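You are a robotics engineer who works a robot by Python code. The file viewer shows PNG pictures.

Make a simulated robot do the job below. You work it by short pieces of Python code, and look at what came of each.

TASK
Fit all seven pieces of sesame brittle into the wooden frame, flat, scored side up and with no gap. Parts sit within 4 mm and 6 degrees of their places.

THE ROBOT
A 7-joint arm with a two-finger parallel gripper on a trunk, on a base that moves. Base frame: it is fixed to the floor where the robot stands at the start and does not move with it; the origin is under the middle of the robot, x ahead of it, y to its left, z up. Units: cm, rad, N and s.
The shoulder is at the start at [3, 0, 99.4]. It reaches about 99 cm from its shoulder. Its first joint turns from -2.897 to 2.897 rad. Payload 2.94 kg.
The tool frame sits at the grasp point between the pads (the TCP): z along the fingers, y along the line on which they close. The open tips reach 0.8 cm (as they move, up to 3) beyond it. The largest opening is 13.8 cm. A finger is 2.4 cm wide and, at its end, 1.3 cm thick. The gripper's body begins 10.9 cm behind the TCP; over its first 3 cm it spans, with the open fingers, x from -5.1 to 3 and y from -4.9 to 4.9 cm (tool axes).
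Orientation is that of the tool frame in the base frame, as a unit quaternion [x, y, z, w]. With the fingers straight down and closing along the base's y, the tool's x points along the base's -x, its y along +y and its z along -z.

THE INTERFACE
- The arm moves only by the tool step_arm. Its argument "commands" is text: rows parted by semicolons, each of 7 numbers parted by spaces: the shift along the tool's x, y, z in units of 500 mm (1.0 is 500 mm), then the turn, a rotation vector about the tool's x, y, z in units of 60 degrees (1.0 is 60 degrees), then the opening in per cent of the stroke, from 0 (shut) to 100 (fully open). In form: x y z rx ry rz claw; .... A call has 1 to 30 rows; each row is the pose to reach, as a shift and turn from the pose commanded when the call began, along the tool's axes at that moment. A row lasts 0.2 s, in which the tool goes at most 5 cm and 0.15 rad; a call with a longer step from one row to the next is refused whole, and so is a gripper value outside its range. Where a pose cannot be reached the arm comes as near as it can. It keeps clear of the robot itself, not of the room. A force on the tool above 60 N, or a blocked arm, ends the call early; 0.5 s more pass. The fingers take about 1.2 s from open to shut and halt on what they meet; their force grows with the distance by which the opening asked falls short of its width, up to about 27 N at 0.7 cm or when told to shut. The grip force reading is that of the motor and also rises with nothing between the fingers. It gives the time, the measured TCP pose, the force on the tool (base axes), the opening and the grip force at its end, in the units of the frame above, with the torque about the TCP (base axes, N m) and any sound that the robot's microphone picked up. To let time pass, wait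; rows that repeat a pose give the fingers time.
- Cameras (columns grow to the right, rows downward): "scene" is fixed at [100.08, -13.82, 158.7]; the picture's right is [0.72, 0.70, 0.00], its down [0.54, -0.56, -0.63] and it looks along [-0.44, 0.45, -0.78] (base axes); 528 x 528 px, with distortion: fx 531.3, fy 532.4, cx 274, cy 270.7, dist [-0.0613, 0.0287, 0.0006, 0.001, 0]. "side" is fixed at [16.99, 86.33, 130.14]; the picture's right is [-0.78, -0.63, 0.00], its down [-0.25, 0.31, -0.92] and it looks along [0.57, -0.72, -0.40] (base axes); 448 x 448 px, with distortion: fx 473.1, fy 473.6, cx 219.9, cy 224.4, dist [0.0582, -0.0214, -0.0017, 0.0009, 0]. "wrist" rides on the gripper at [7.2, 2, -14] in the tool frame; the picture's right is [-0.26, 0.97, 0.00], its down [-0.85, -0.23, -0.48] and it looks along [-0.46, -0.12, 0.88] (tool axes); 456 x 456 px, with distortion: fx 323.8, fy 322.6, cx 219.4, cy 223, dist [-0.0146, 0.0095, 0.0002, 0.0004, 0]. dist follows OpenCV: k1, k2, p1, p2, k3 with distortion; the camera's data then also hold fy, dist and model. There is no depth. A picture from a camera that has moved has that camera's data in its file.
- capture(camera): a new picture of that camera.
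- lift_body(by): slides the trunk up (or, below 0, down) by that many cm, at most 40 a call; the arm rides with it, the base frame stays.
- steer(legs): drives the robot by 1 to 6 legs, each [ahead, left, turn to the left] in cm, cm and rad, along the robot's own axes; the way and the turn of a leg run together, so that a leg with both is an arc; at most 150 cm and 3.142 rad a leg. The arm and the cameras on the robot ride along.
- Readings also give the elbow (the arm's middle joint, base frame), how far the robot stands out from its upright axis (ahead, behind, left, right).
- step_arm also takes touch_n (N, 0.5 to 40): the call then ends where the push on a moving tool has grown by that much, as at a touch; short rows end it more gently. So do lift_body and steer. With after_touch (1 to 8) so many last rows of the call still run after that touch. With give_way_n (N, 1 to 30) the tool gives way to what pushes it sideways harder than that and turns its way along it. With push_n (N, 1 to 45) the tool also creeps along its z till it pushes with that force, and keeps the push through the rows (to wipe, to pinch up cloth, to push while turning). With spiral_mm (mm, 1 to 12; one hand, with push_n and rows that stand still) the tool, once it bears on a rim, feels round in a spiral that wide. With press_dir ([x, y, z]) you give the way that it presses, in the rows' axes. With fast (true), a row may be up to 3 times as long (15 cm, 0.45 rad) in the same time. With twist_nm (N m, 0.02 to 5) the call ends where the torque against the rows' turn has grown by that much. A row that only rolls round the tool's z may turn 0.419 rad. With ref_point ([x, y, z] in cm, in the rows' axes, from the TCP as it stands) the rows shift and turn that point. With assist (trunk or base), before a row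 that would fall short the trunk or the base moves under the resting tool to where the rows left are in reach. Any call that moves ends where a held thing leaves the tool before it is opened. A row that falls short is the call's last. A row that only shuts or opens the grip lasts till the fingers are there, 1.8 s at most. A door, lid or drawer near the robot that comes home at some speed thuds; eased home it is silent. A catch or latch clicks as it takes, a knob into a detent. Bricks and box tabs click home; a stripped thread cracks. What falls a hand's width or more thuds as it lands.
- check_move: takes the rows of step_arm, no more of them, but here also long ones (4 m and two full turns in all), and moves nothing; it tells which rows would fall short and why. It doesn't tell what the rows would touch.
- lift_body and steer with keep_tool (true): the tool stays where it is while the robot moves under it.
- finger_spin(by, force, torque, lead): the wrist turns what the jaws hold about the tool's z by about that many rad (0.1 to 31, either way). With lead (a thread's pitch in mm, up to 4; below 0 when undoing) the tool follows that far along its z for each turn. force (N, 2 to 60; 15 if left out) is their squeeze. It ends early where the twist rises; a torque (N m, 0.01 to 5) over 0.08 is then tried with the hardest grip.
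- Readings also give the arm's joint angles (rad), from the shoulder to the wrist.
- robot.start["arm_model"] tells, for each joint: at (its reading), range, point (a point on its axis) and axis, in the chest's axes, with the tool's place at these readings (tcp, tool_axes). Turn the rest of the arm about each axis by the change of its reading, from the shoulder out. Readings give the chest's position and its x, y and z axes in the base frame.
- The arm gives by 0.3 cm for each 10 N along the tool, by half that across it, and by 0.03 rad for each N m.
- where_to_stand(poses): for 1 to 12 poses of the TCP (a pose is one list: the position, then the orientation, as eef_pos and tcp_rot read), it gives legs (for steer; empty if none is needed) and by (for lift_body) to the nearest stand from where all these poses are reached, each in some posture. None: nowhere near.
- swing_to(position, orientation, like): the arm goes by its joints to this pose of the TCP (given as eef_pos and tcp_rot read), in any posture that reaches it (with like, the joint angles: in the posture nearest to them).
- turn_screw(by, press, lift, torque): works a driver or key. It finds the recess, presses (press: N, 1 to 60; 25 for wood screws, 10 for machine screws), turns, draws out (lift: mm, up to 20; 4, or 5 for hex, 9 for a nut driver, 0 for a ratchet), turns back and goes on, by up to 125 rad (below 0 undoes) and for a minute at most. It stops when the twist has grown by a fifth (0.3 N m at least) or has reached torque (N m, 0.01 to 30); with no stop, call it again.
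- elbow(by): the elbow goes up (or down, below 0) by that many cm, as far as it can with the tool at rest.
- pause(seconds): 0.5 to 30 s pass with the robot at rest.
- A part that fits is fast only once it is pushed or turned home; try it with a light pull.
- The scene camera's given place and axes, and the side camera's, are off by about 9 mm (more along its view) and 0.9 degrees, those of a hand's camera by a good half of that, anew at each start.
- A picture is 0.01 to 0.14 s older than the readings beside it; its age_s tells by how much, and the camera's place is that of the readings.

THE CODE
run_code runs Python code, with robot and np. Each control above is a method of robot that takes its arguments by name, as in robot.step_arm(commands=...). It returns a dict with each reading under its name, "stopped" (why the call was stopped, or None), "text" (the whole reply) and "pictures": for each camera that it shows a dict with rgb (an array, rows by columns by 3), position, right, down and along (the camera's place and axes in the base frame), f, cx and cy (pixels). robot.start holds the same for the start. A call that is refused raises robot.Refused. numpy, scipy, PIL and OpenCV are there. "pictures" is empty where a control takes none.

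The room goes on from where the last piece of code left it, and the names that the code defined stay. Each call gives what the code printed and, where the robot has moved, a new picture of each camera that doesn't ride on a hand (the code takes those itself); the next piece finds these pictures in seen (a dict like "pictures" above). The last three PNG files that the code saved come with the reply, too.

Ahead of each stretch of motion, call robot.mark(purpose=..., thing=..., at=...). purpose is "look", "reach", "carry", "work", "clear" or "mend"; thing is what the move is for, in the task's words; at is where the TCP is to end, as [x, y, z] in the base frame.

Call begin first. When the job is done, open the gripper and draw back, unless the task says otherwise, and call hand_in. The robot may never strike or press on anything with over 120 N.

Request:
begin()

```text
The code runs in /workdir/runs/start0.
time: 0.0
eef_pos: [42.81, 5.99, 109.38]
tcp_rot: [-0.001, 1.0, -0.001, 0.0]
wrist_force: [0.9, 0.1, -0.6]
torque: [-0.01, 0.01, -0.02]
grip_width: 13.82
grasp_force: 0.0
joint angles: [-0.175, 0.047, -0.026, 1.58, 0.002, 1.513, 0.148]
elbow: [8.23, 0.77, 135.35]
trunk travel left (down, up): [-21.4, 24.0]
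robot x, y, heading: [-0.23, 0.27, 0.001]
stands out: [47.9, 28.3, 28.3, 28.3]
chest position: [0.01, -0.03, 99.39]
chest axes: [[1.0, 0.0, 0.0], [0.0, 1.0, 0.0], [0.0, 0.0, 1.0]]
at 0 s; pictures: scene, side
```

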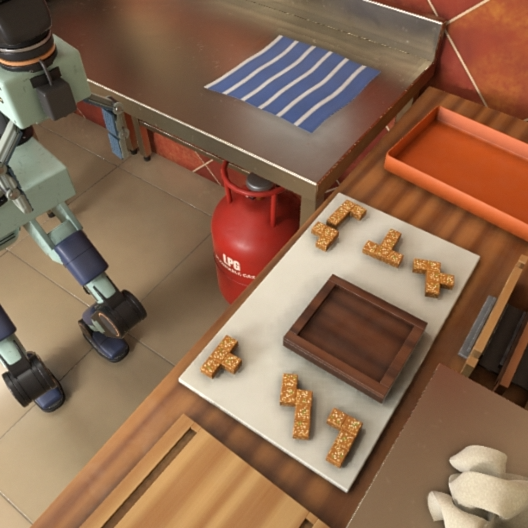

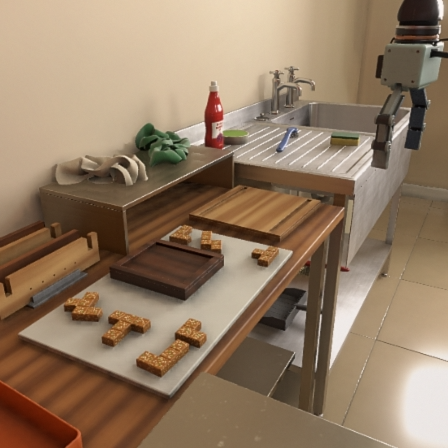

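```python
from PIL import Image
import cv2
print(robot.start.keys())
for k,v in robot.start.items():
    if k not in('pictures','text'): print(k,v)
P=robot.start['pictures']
for k,v in P.items():
    print(k,{a:b for a,b in v.items() if a!='rgb'})
def crop(pic,box,s,name):
    im=Image.fromarray(pic['rgb']).crop(box)
    im=im.resize((int(im.width*s),int(im.height*s)),Image.BICUBIC); im.save(name)
crop(P['scene'],(170,180,490,500),3.2,'a.png')
crop(P['side'],(10,200,310,410),3.6,'b.png')
w=robot.capture(camera='wrist')
print(w['text'])
print({a:b for a,b in w['pictures']['wrist'].items() if a!='rgb'})
crop(w['pictures']['wrist'],(0,0,456,456),2,'c.png')
```

```text
dict_keys(['stopped', 'text', 'time', 'eef_pos', 'tcp_rot', 'wrist_force', 'torque', 'grip_width', 'grasp_force', 'joint angles', 'elbow', 'trunk travel left (down, up)', 'robot x, y, heading', 'stands out', 'chest position', 'chest axes', 'pictures', 'arm_model'])
stopped None
time 0.0
eef_pos [42.81, 5.99, 109.38]
tcp_rot [-0.001, 1.0, -0.001, 0.0]
wrist_force [0.9, 0.1, -0.6]
torque [-0.01, 0.01, -0.02]
grip_width 13.82
grasp_force 0.0
joint angles [-0.175, 0.047, -0.026, 1.58, 0.002, 1.513, 0.148]
elbow [8.23, 0.77, 135.35]
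trunk travel left (down, up) [-21.4, 24.0]
robot x, y, heading [-0.23, 0.27, 0.001]
stands out [47.9, 28.3, 28.3, 28.3]
chest position [0.01, -0.03, 99.39]
chest axes [[1.0, 0.0, 0.0], [0.0, 1.0, 0.0], [0.0, 0.0, 1.0]]
arm_model {'at': [-0.17453, 0.04782, -0.02548, 1.58005, 0.0014, 1.51355, 0.14888], 'range': [[-2.86234, 2.86234], [-1.46608, 2.05949], [-2.56563, 2.56563], [0.03491, 2.56563], [-2.86234, 2.86234], [-2.00713, 2.00713], [-3.00197, 3.00197]], 'point': [[3.0, 0.0, -14.0], [3.0, 0.0, 0.0], [3.51, 0.09, 10.79], [8.08, 0.81, 35.79], [19.33, 2.5, 38.57], [42.83, 6.03, 37.21], [42.83, 6.03, 30.21]], 'axis': [[0.0, 0.0, -1.0], [-0.1737, 0.9848, 0.0], [0.0472, 0.0083, 0.9989], [-0.1485, 0.9889, -0.0012], [0.9873, 0.1482, -0.0571], [-0.1484, 0.9889, 0.0001], [0.0, 0.0001, -1.0]], 'slides': [False, False, False, False, False, False, False], 'tcp': [42.83, 6.03, 10.01], 'tool_axes': [[-1.0, -0.0001, 0.0], [-0.0001, 1.0, 0.0001], [0.0, 0.0001, -1.0]]}
scene {'position': array([100.08, -13.82, 158.7 ]), 'right': array([0.7181, 0.696 , 0.    ]), 'down': array([ 0.5418, -0.559 , -0.6277]), 'along': array([-0.4368,  0.4507, -0.7785]), 'f': 531.3, 'cx': 274.0, 'cy': 270.7, 'fy': 532.4, 'dist': array([-0.0613,  0.0287,  0.0006,  0.001 ,  0.    ]), 'model': 'radial', 'age_s': 0.104}
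wrist {'position': array([ 35.69,   8.15, 123.23]), 'right': array([2.614e-01, 9.652e-01, 4.000e-04]), 'down': array([ 0.8484, -0.23  ,  0.4767]), 'along': array([ 0.4602, -0.1242, -0.879 ]), 'f': 323.8, 'cx': 219.4, 'cy': 223.0, 'fy': 322.6, 'dist': array([-0.0146,  0.0095,  0.0002,  0.0004,  0.    ]), 'model': 'radial', 'age_s': 0.042}
side {'position': array([ 16.99,  86.33, 130.14]), 'right': array([-0.7796, -0.6262,  0.    ]), 'down': array([-0.2484,  0.3092, -0.918 ]), 'along': array([ 0.5749, -0.7157, -0.3966]), 'f': 473.1, 'cx': 219.9, 'cy': 224.4, 'fy': 473.6, 'dist': array([ 0.0582, -0.0214, -0.0017,  0.0009,  0.    ]), 'model': 'radial', 'age_s': 0.104}
taken
{'position': array([ 35.69,   8.15, 123.23]), 'right': array([2.614e-01, 9.652e-01, 4.000e-04]), 'down': array([ 0.8484, -0.23  ,  0.4767]), 'along': array([ 0.4602, -0.1242, -0.879 ]), 'f': 323.8, 'cx': 219.4, 'cy': 223.0, 'fy': 322.6, 'dist': array([-0.0146,  0.0095,  0.0002,  0.0004,  0.    ]), 'model': 'radial', 'age_s': 0.042}
at 0 s; pictures: a.png, b.png, c.png
```

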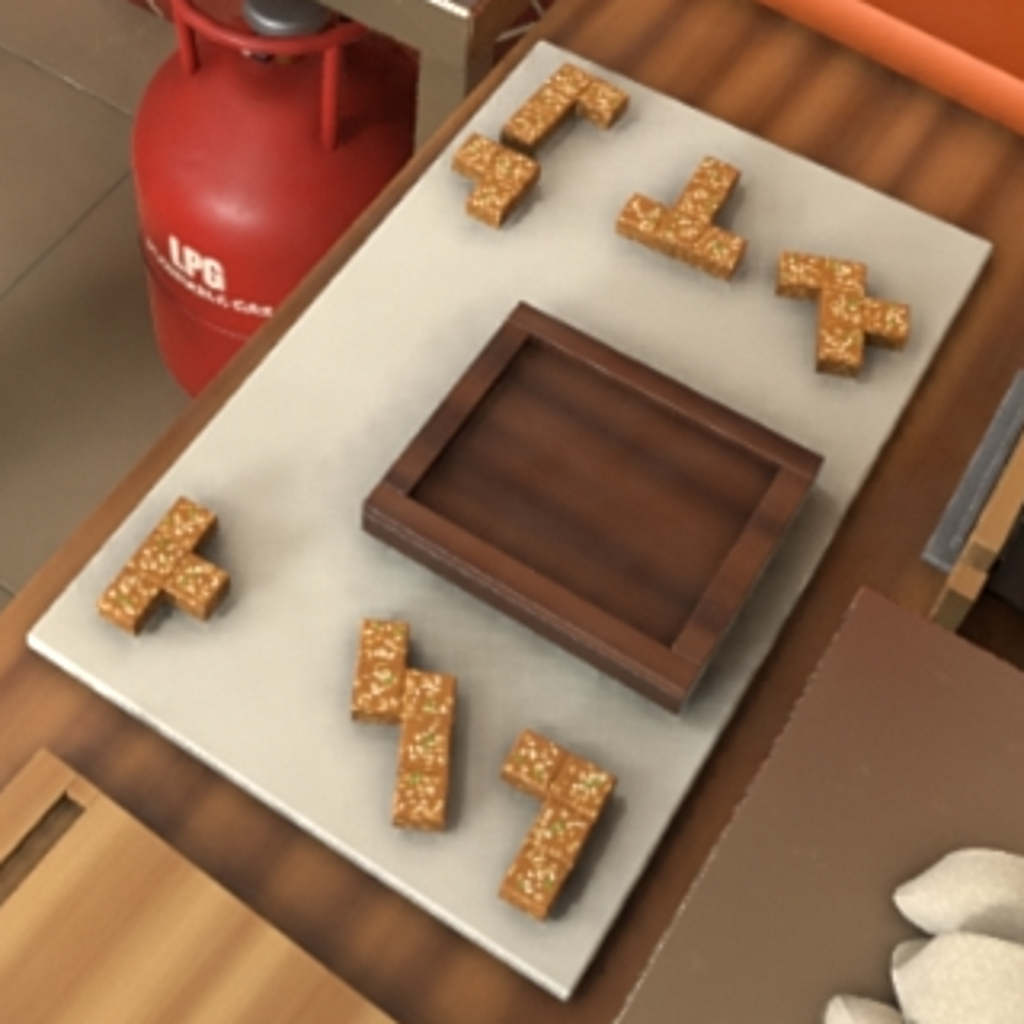

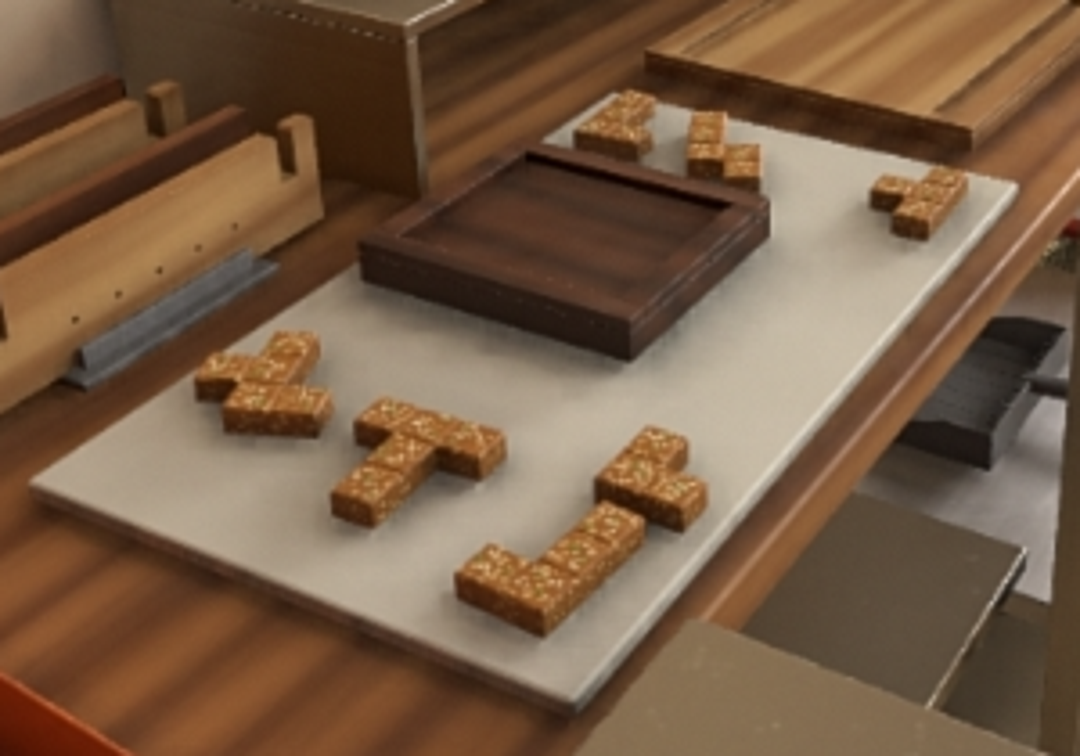

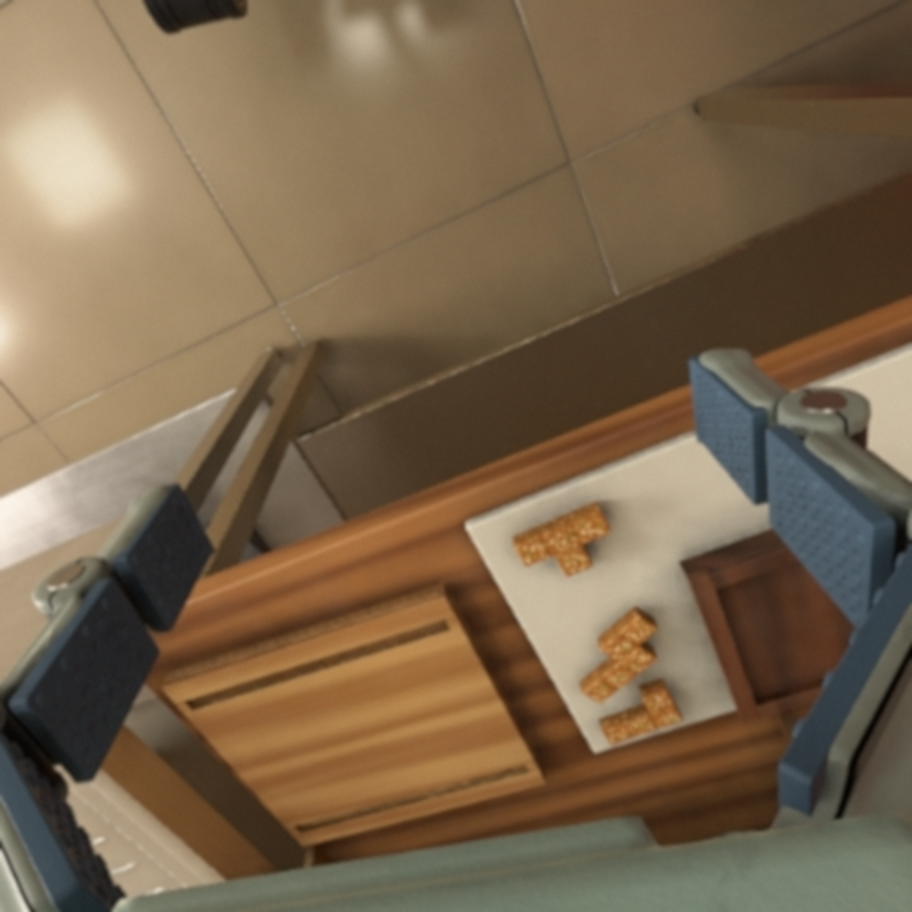

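```python
from scipy.spatial.transform import Rotation as Rot
from scipy.optimize import least_squares
def KD(p): return np.array([[p['f'],0,p['cx']],[0,p['fy'],p['cy']],[0,0,1.]]),np.array(p['dist'],float)
def Rc(p):
    M=np.array([p['right'],p['down'],p['along']],float)
    u,s,vt=np.linalg.svd(M); return u@vt
def proj(p,X):
    X=np.atleast_2d(np.array(X,float)); K,D=KD(p)
    Xc=(X-p['position'])@Rc(p).T
    x=Xc[:,0]/Xc[:,2]; y=Xc[:,1]/Xc[:,2]; r2=x*x+y*y
    k=1+D[0]*r2+D[1]*r2**2+D[4]*r2**3
    xd=x*k+2*D[2]*x*y+D[3]*(r2+2*x*x); yd=y*k+D[2]*(r2+2*y*y)+2*D[3]*x*y
    return np.c_[K[0,0]*xd+K[0,2],K[1,1]*yd+K[1,2]]
def ray(p,uv):
    K,D=KD(p); n=cv2.undistortPoints(np.array(uv,float).reshape(-1,1,2),K,D).reshape(-1,2)
    d=np.c_[n,np.ones(len(n))]@Rc(p); return d/np.linalg.norm(d,axis=1)[:,None]
def onz(p,uv,z):
    d=ray(p,uv); o=np.array(p['position']); return o+d*((z-o[2])/d[:,2])[:,None]
def tri(obs):
    A=np.zeros((3,3));b=np.zeros(3)
    for p,uv in obs:
        d=ray(p,uv)[0];M=np.eye(3)-np.outer(d,d);A+=M;b+=M@p['position']
    X=np.linalg.solve(A,b)
    return X,[np.round(proj(p,X)[0]-uv,1) for p,uv in obs]
S0,D0,W0=P['scene'],P['side'],w['pictures']['wrist']
sa=lambda u,v:np.array([(u+.5)/3.2-.5+170,(v+.5)/3.2-.5+180])
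sb=lambda u,v:np.array([(u+.5)/3.6-.5+10,(v+.5)/3.6-.5+200])
sc=lambda u,v:np.array([(u+.5)/2-.5,(v+.5)/2-.5])
np.set_printoptions(precision=3,suppress=True)
print('A',tri([(S0,sa(28,637)),(D0,sb(1018,184)),(W0,sc(466,523))]))
print('B',tri([(S0,sa(566,992)),(D0,sb(612,92)),(W0,sc(595,752))]))
print('C',tri([(S0,sa(992,242)),(D0,sb(30,484))]))
print('D',tri([(S0,sa(541,41)),(D0,sb(575,706))]))
print('fA',tri([(S0,sa(364,503)),(D0,sb(770,198)),(W0,sc(681,563))]))
print('fB',tri([(S0,sa(685,695)),(D0,sb(530,143))]))
print('fC',tri([(S0,sa(823,457)),(D0,sb(359,241))]))
print('fD',tri([(S0,sa(521,301)),(D0,sb(632,320))]))
def ortho(p,z,box,s):
    # picture: up = +x, left = +y ; box=(x0,x1,y0,y1); s px/cm
    x0,x1,y0,y1=box
    H=int((x1-x0)*s);Wd=int((y1-y0)*s)
    xs=x1-(np.arange(H))/s; ys=y1-(np.arange(Wd))/s
    X,Y=np.meshgrid(xs,ys,indexing='ij')
    uv=proj(p,np.c_[X.ravel(),Y.ravel(),np.full(X.size,z)]).astype(np.float32).reshape(H,Wd,2)
    return cv2.remap(p['rgb'],uv[...,0],uv[...,1],cv2.INTER_CUBIC)
```

```text
A (array([62.811,  3.334, 83.883]), [array([0.3, 2.7]), array([ 1.5, -1.7]), array([ 3.1, -2. ])])
B (array([92.017,  8.571, 83.554]), [array([-1. ,  2.4]), array([ 0.7, -0.4]), array([ 2.5, -0.4])])
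C (array([82.619, 57.75 , 83.972]), [array([-5.2,  1.6]), array([-6. , -1.9])])
D (array([53.233, 52.75 , 84.36 ]), [array([-2.6,  0.1]), array([-4. , -0.2])])
fA (array([69.989, 18.51 , 86.017]), [array([-3.8,  4.8]), array([2., 1.]), array([8.9, 3. ])])
fB (array([87.219, 21.946, 85.976]), [array([-4. ,  0.2]), array([-2.7, -0.4])])
fC (array([84.588, 37.039, 86.532]), [array([-3.3,  0.6]), array([-2.7, -0.7])])
fD (array([67.18 , 34.175, 86.721]), [array([-2.,  0.]), array([-2. , -0.1])])
at 0 s; pictures: none, as the robot has not moved
```

```python
box=(50,96,0,60)
Image.fromarray(ortho(S0,85.5,box,20)).save('a.png')
Image.fromarray(ortho(D0,85.5,box,20)).save('b.png')
Image.fromarray(ortho(W0,85.5,box,20)).save('c.png')
```

```text
at 0 s; pictures: a.png, b.png, c.png
```

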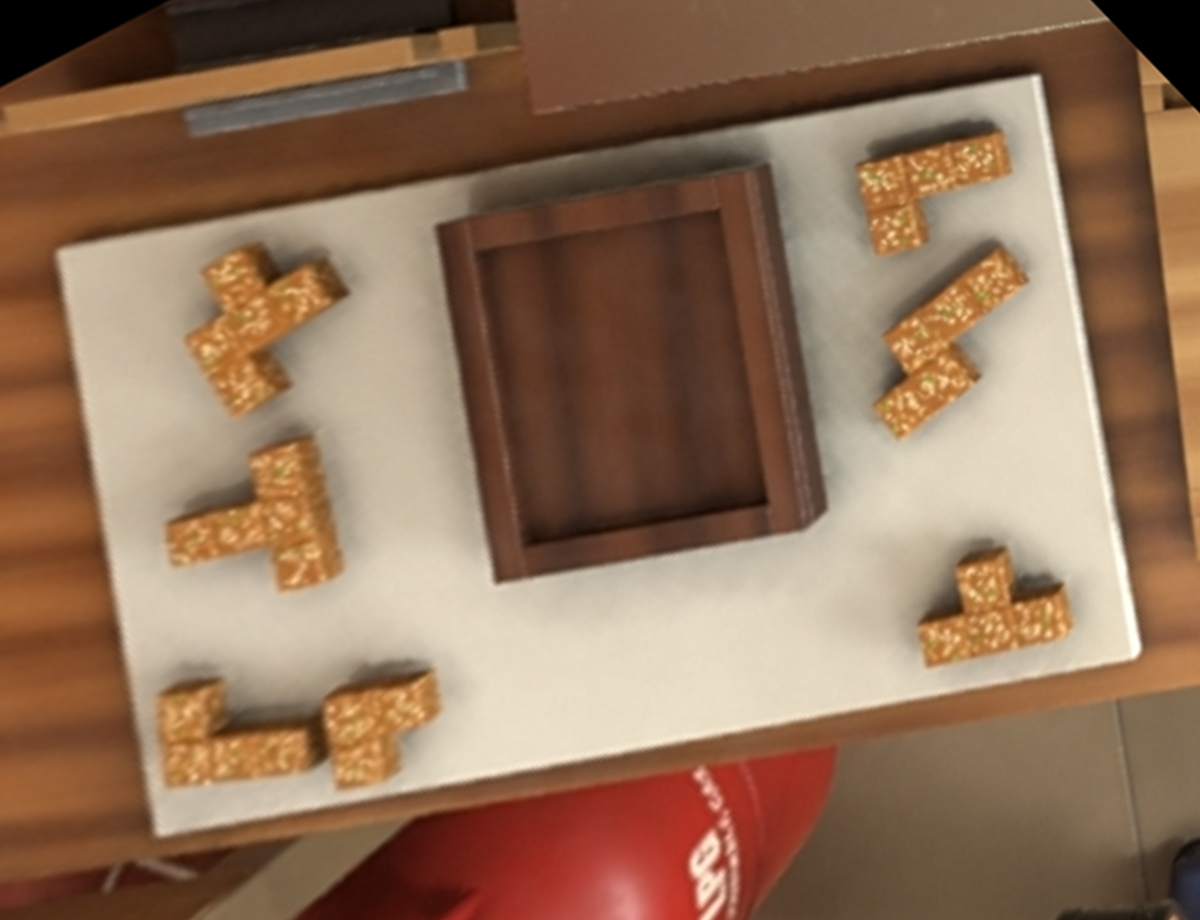

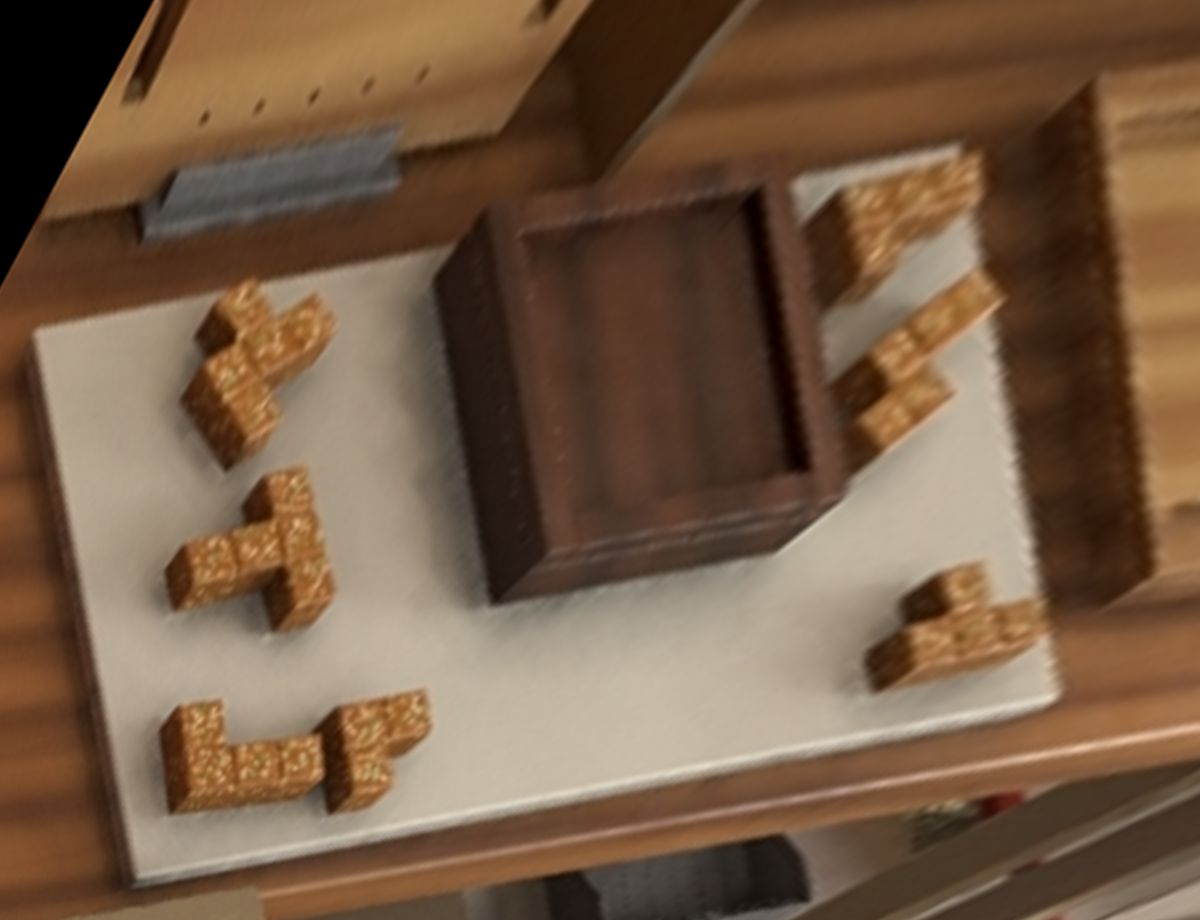

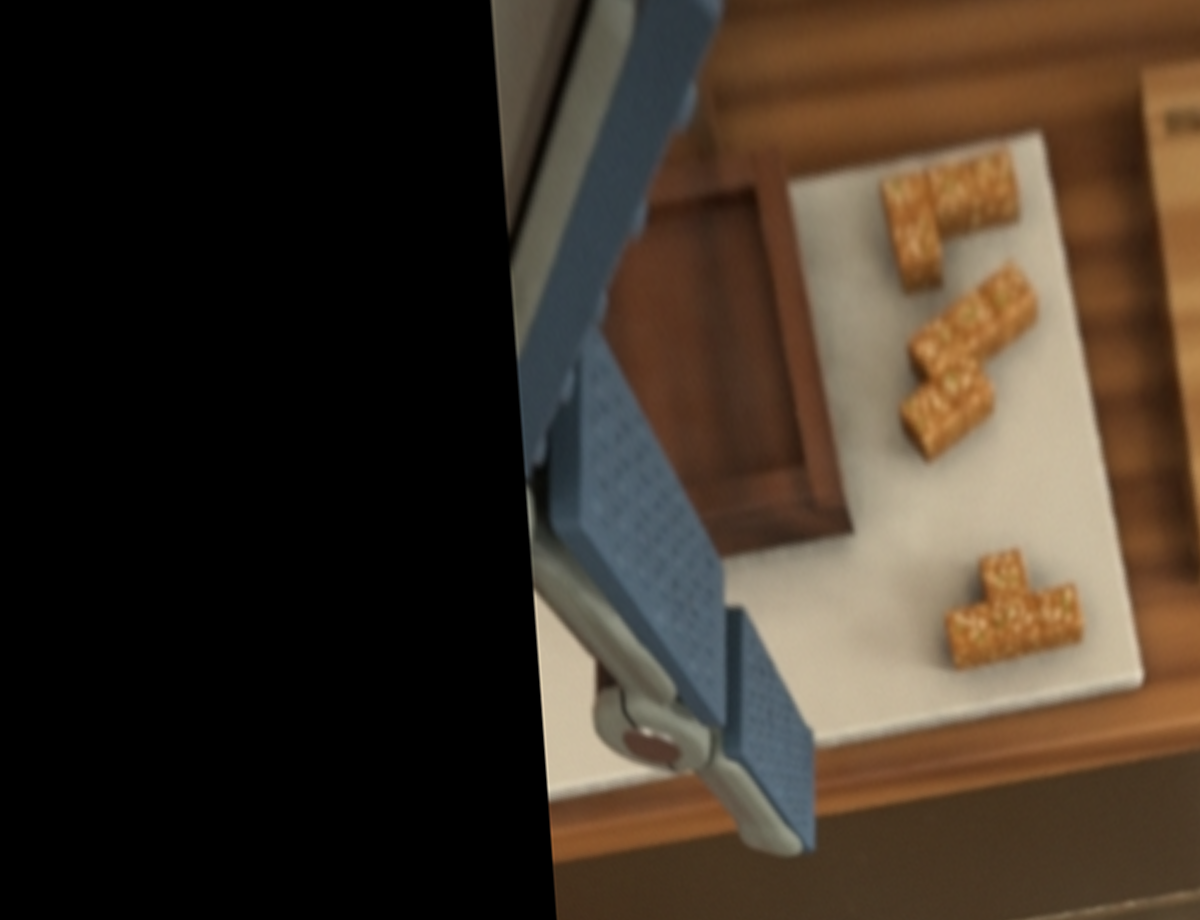

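```python
# cells as (col,row), col to the right (-y), row downward (-x)
SH={'La':[(0,0),(1,0),(2,0),(0,1)],'Lb':[(0,-1),(0,0),(1,0),(2,0)],'V':[(0,0),(1,0),(0,1)],
    't':[(0,0),(-1,0),(1,0),(0,-1)],'T':[(0,0),(0,-1),(0,1),(-1,0),(-2,0)],
    'F':[(0,0),(1,0),(-1,0),(0,-1),(-1,1)],'N':[(0,0),(1,0),(2,0),(0,1),(-1,1)]}
def rotc(c,k):
    for _ in range(k%4): c=(c[1],-c[0])   # ccw seen from above
    return c
def solve(SH,Wd=5,H=6):
    sols=[]
    def rec(grid,left,pl):
        if not left: sols.append(dict(pl));return
        tgt=next((c,r) for r in range(H) for c in range(Wd) if (c,r) not in grid)
        for n in left:
            for k in range(4):
                cs=[rotc(c,k) for c in SH[n]]
                a=min(cs,key=lambda c:(c[1],c[0]))
                o=(tgt[0]-a[0],tgt[1]-a[1])
                cc=[(c[0]+o[0],c[1]+o[1]) for c in cs]
                if all(0<=c<Wd and 0<=r<H and (c,r) not in grid for c,r in cc):
                    rec(grid|set(cc),[m for m in left if m!=n],pl+[(n,(k,o,cc))])
    rec(set(),list(SH),[]);return sols
sols=solve(SH);print(len(sols))
def show(s):
    g={c:n for n,(k,o,cc) in s.items() for c in cc}
    for r in range(6): print(' '.join(g[(c,r)].ljust(2) for c in range(5)))
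    print({n:v[0] for n,v in s.items()})
for i,s in enumerate(sols): print(i);show(s)
crop(S0,(300,190,470,310),7,'a.png');crop(S0,(190,325,380,480),6,'b.png');crop(D0,(50,215,290,385),5,'c.png')
```

```text
2
0
V  V  Lb Lb t 
V  F  Lb t  t 
F  F  Lb N  t 
T  F  F  N  N 
T  T  T  La N 
T  La La La N 
{'V': 0, 'Lb': 3, 't': 1, 'F': 1, 'N': 3, 'T': 2, 'La': 2}
1
N  La La La T 
N  La T  T  T 
N  N  F  F  T 
t  N  Lb F  F 
t  t  Lb F  V 
t  Lb Lb V  V 
{'N': 1, 'La': 0, 'T': 0, 'F': 3, 't': 3, 'Lb': 1, 'V': 2}
at 0 s; pictures: a.png, b.png, c.png
```

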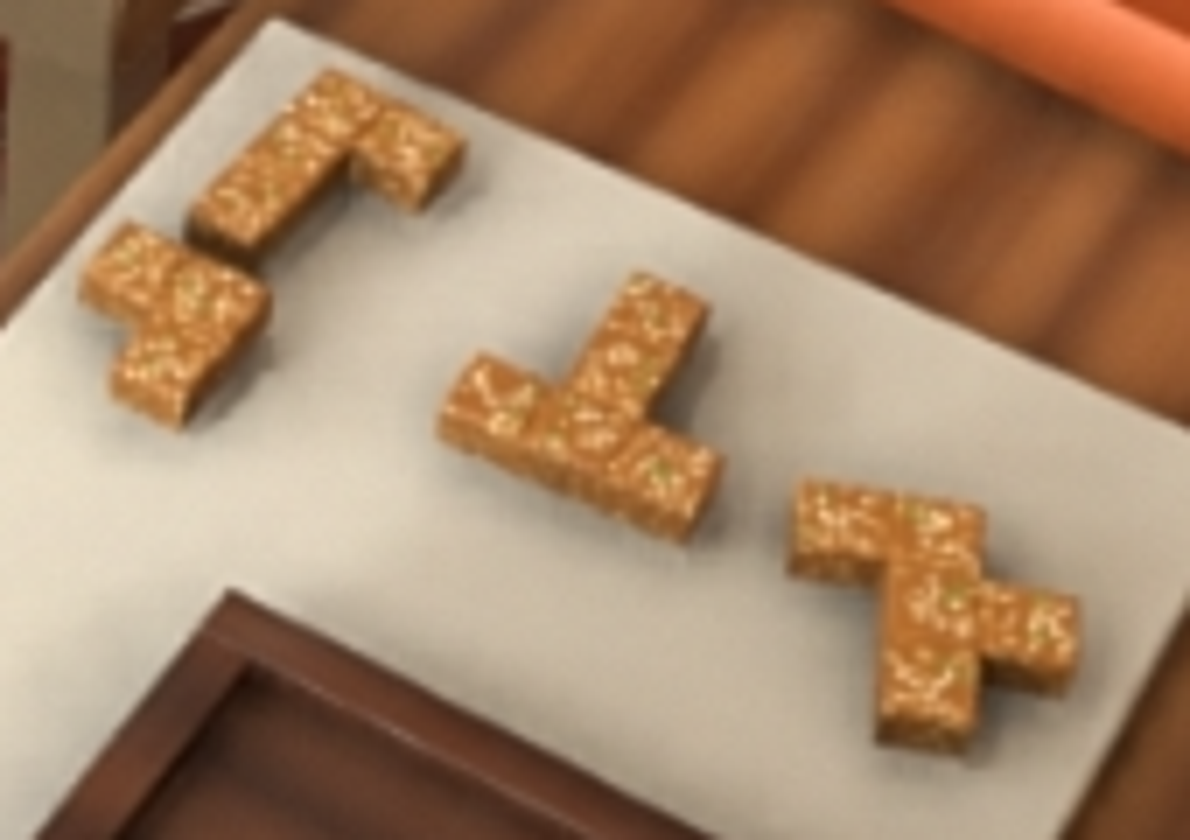

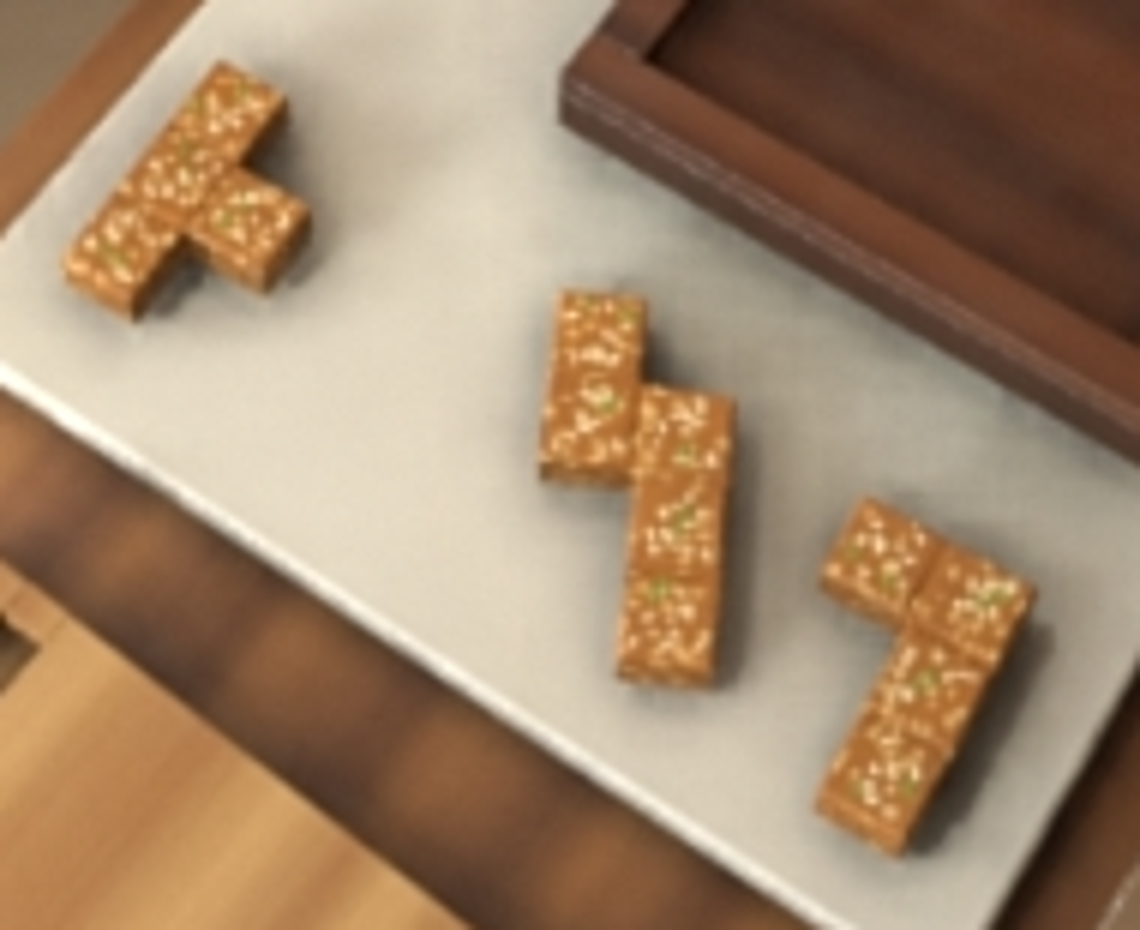

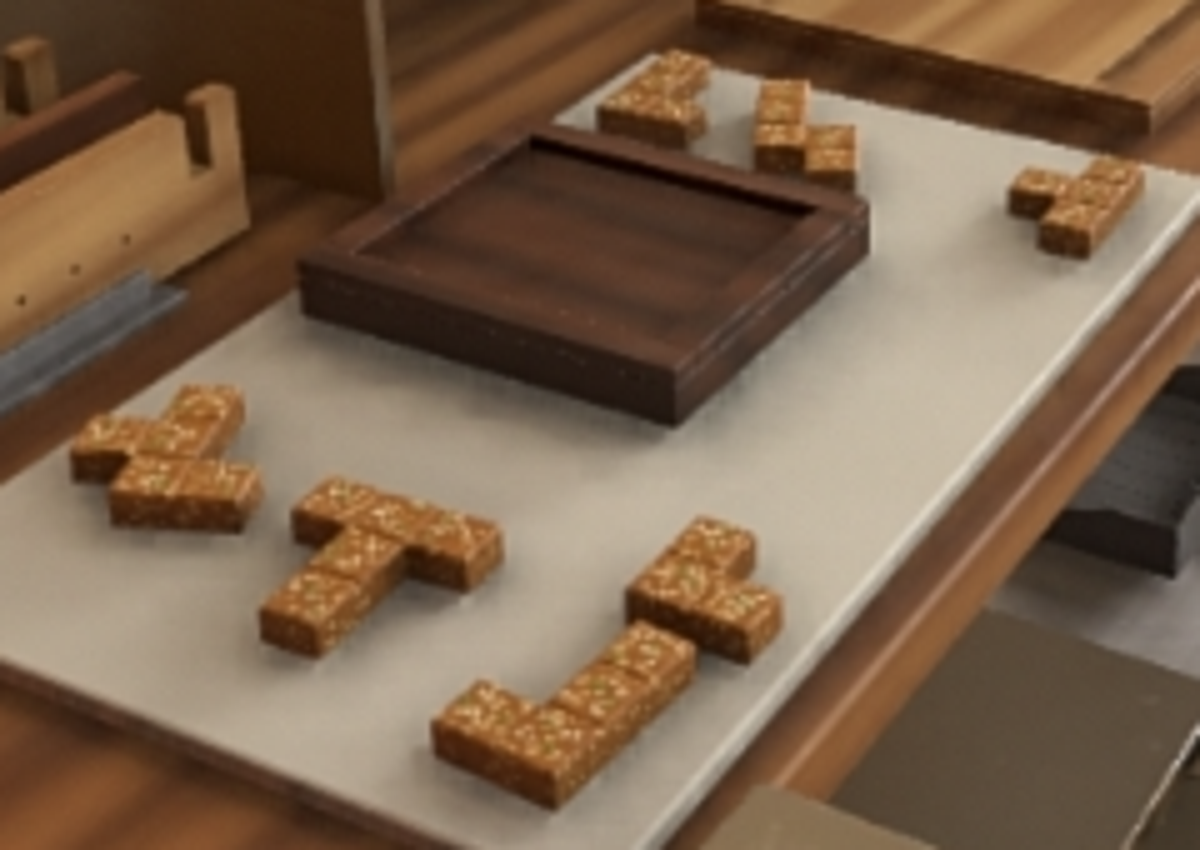

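```python
crop(S0,(0,0,528,528),2.2,'a.png');crop(D0,(0,0,448,448),2.4,'b.png')
print('steel corner',tri([(S0,np.array([318,183.])),(D0,np.array([203,373.]))]))
for z in(80,85,90): print(z,onz(S0,[[318,183],[90,80]],z))
print('table edge',onz(S0,[[35,528],[325,205]],83), onz(D0,[[343,208],[205,372]],83))
print('shelf corner',tri([(S0,np.array([439,364.])),(D0,np.array([124,208.]))]))
for z in (30,40,50): print('cyl',z,onz(S0,[[212,230],[260,182],[225,295]],z))
print('feet',onz(S0,[[110,350],[48,402]],2))
def quat(yaw): # tool down; yaw 0 = tool x along base -x
    return (Rot.from_euler('z',yaw)*Rot.from_quat([0,1,0,0])).as_quat()
poses=[[x,y,z,*quat(np.radians(10))] for x,y in[(87.5,11),(80,47),(58,48),(65,10),(83,28)] for z in (87.5,98)]
print(robot.where_to_stand(poses=[[float(a) for a in p] for p in poses])['text'])
```

```text
steel corner (array([50.313, 49.316, 87.348]), [array([-2.9, -0.1]), array([-4.3, -0.1])])
80 [[ 45.654  56.236  80.   ]
 [-26.745  44.717  80.   ]]
85 [[ 49.112  51.785  85.   ]
 [-18.688  40.998  85.   ]]
90 [[ 52.57   47.334  90.   ]
 [-10.63   37.279  90.   ]]
table edge [[ 65.318 -23.973  83.   ]
 [ 53.122  49.544  83.   ]] [[ 66.254 -28.402  83.   ]
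 [ 53.111  44.834  83.   ]]
shelf corner (array([91.172, 27.069, 94.03 ]), [array([-4.7,  0.7]), array([-3. , -0.8])])
cyl 30 [[ 1.012 58.803 30.   ]
 [-4.276 86.597 30.   ]
 [23.804 43.732 30.   ]]
cyl 40 [[ 8.709 53.161 40.   ]
 [ 3.833 78.795 40.   ]
 [29.731 39.26  40.   ]]
cyl 50 [[16.407 47.518 50.   ]
 [11.941 70.992 50.   ]
 [35.658 34.788 50.   ]]
feet [[ -3.884  13.183   2.   ]
 [ -2.338 -12.055   2.   ]]
legs: [[30.0, 15.0, 0.0]]
by: 20.0
at 0 s; pictures: scene, side, a.png, b.png
```

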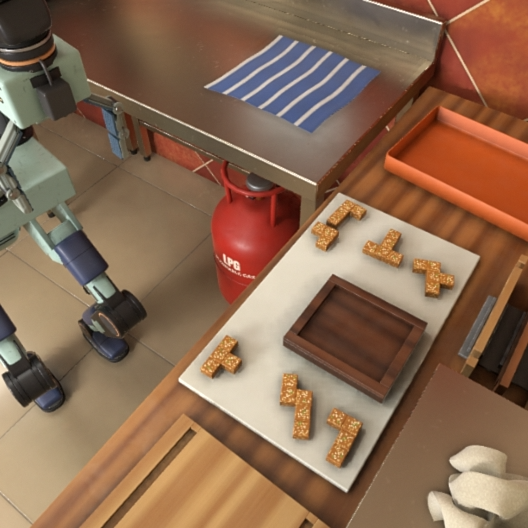

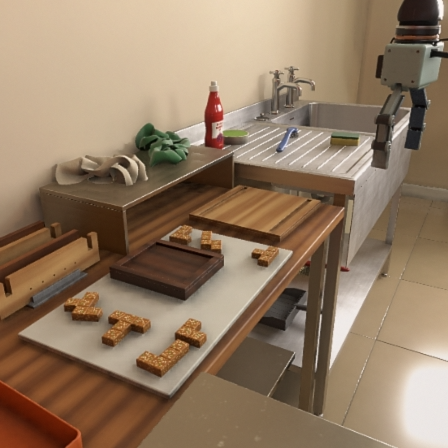

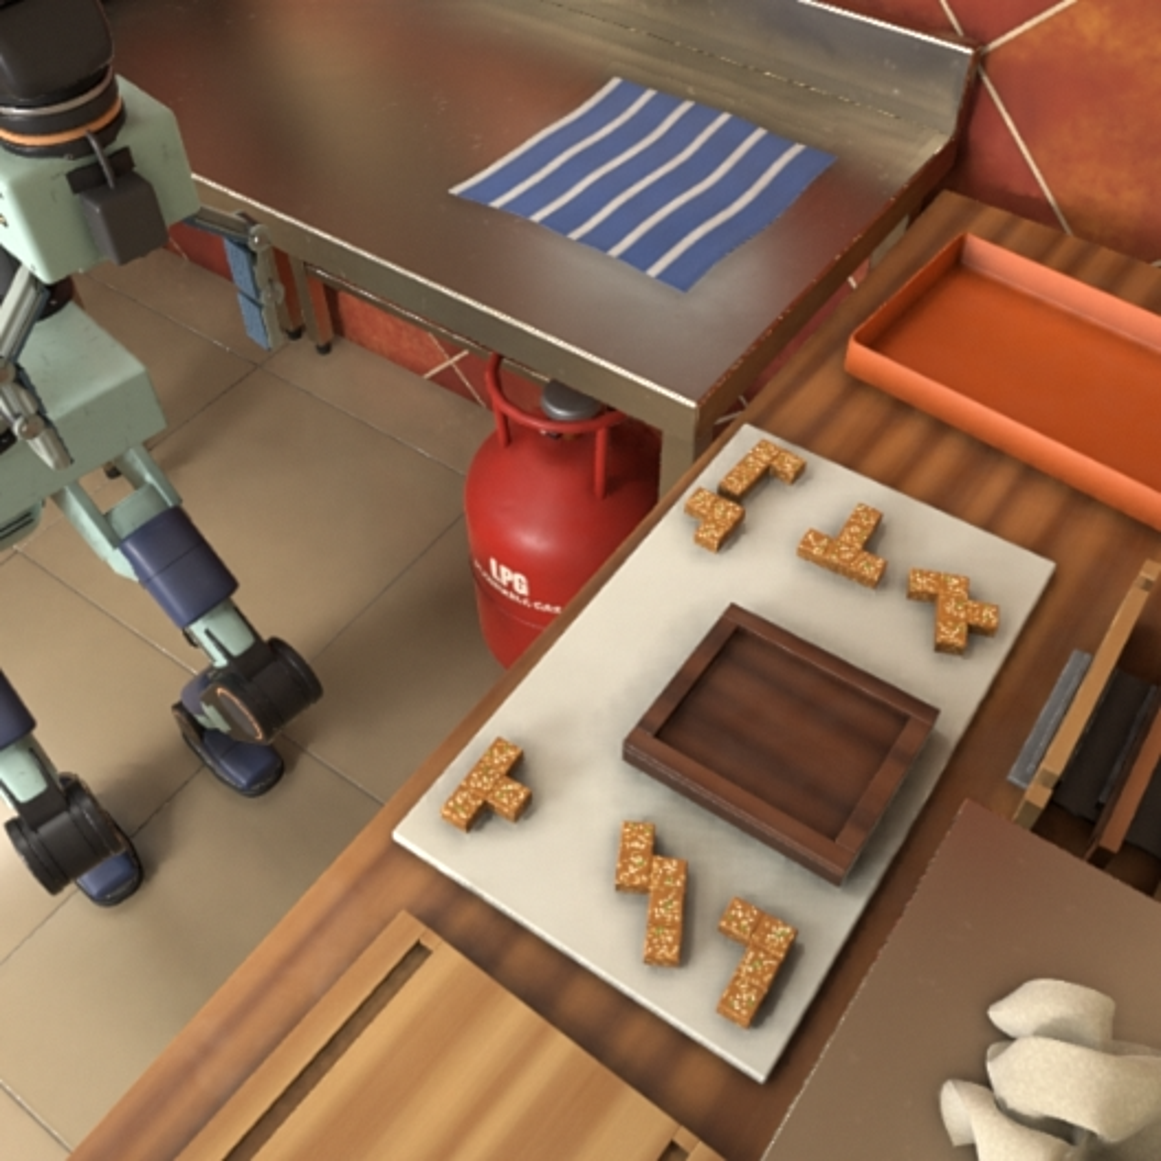

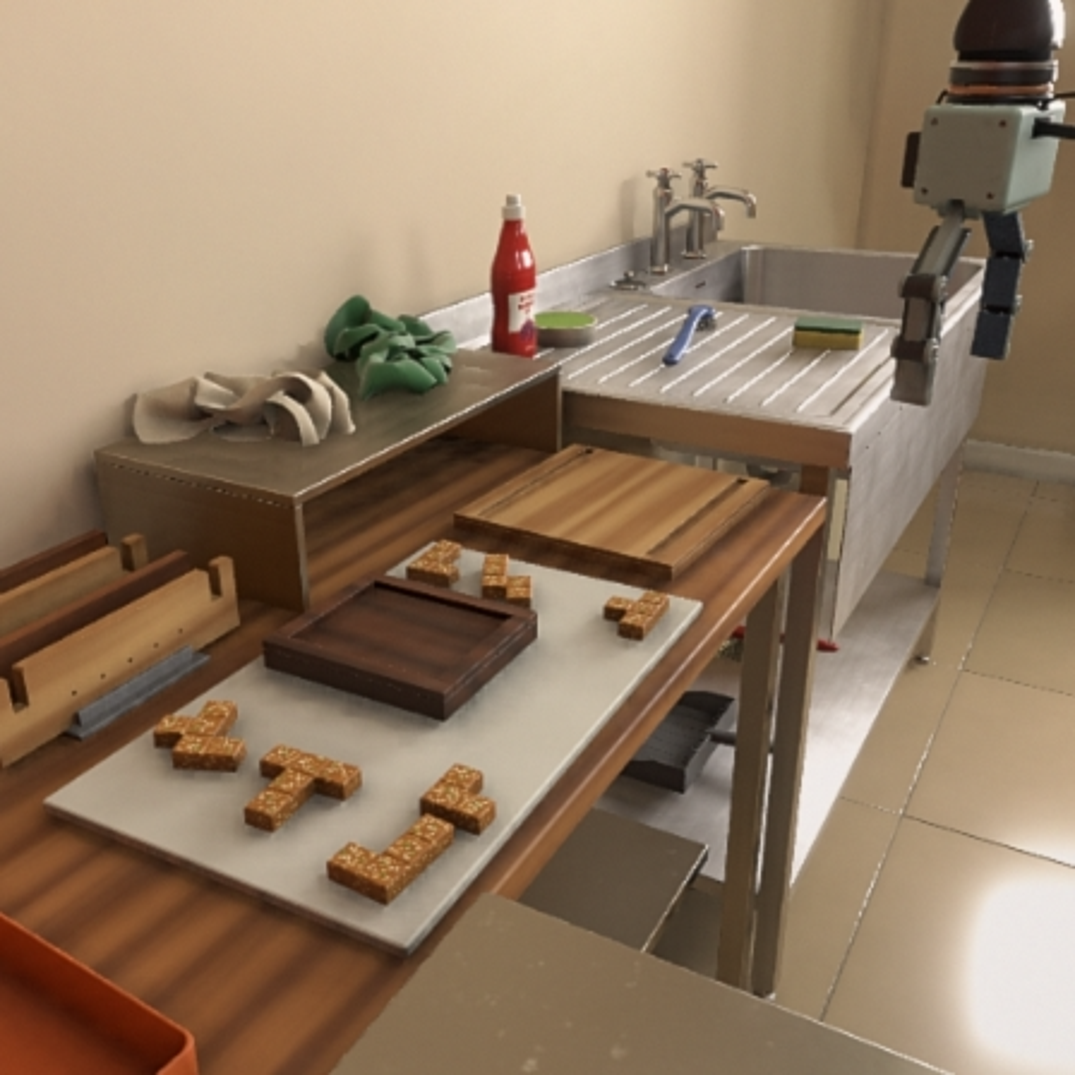

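```python
LOG=[]
def brief(r):
    print({k:r.get(k) for k in('stopped','time','eef_pos','tcp_rot','wrist_force','torque','grip_width','grasp_force','joint angles','chest position')})
def grab(cam,n=4):
    rs=[robot.capture(camera=cam) for _ in range(n)]
    ps=[r['pictures'][cam] for r in rs]
    p=dict(ps[-1]); p['img']=np.mean([q['rgb'].astype(np.float32) for q in ps],0); p['rgb']=np.clip(p['img']+.5,0,255).astype(np.uint8)
    p['sd']=float(np.std(ps[0]['rgb'].astype(float)-ps[-1]['rgb'])); p['allpos']=np.array([q['position'] for q in ps])
    return p
W0=grab('wrist');S0=grab('scene');D0=grab('side');W0['r']=robot.start
print(W0['sd'],S0['sd'],D0['sd'],W0['allpos'],w.keys())
robot.mark(purpose='reach',thing='pieces of sesame brittle',at=[67.2,24.2,109.4])
last=robot.steer(legs=[[26.8,8.6,0.17]])
print(last['text'])
W1=grab('wrist');W1['r']=last
print({a:b for a,b in W1.items() if a not in('rgb','img','r')})
crop(W1,(0,0,456,456),2.4,'a.png')
```

```text
4.4623630503813665 1.1569830378897246 1.081821592202405 [[ 35.69   8.15 123.23]
 [ 35.69   8.15 123.23]
 [ 35.69   8.15 123.23]
 [ 35.69   8.15 123.23]] dict_keys(['stopped', 'text', 'taken', 'pictures'])
time: 2.2
eef_pos: [66.92, 24.08, 109.4]
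tcp_rot: [-0.086, 0.996, 0.0, 0.0]
wrist_force: [-0.2, 0.4, -0.3]
torque: [0.0, 0.03, 0.01]
grip_width: 13.82
grasp_force: 0.0
joint angles: [-0.175, 0.047, -0.026, 1.58, 0.002, 1.513, 0.148]
elbow: [33.55, 12.76, 135.26]
trunk travel left (down, up): [-21.4, 24.0]
robot x, y, heading: [26.12, 10.98, 0.171]
stands out: [47.9, 28.3, 28.3, 28.3]
chest position: [25.67, 10.91, 99.41]
chest axes: [[0.9853, 0.171, -0.0001], [-0.171, 0.9853, 0.0], [0.0001, 0.0001, 1.0]]
{'position': array([ 59.53,  24.82, 123.19]), 'right': array([0.093, 0.996, 0.   ]), 'down': array([ 0.876, -0.082,  0.475]), 'along': array([ 0.473, -0.044, -0.88 ]), 'f': 323.8, 'cx': 219.4, 'cy': 223.0, 'fy': 322.6, 'dist': array([-0.015,  0.009,  0.   ,  0.   ,  0.   ]), 'model': 'radial', 'age_s': 0.043, 'sd': 2.3584212489972938, 'allpos': array([[ 59.53,  24.82, 123.19],
       [ 59.53,  24.82, 123.19],
       [ 59.53,  24.82, 123.19],
       [ 59.53,  24.82, 123.19]])}
at 2 s; pictures: scene, side, a.png
```

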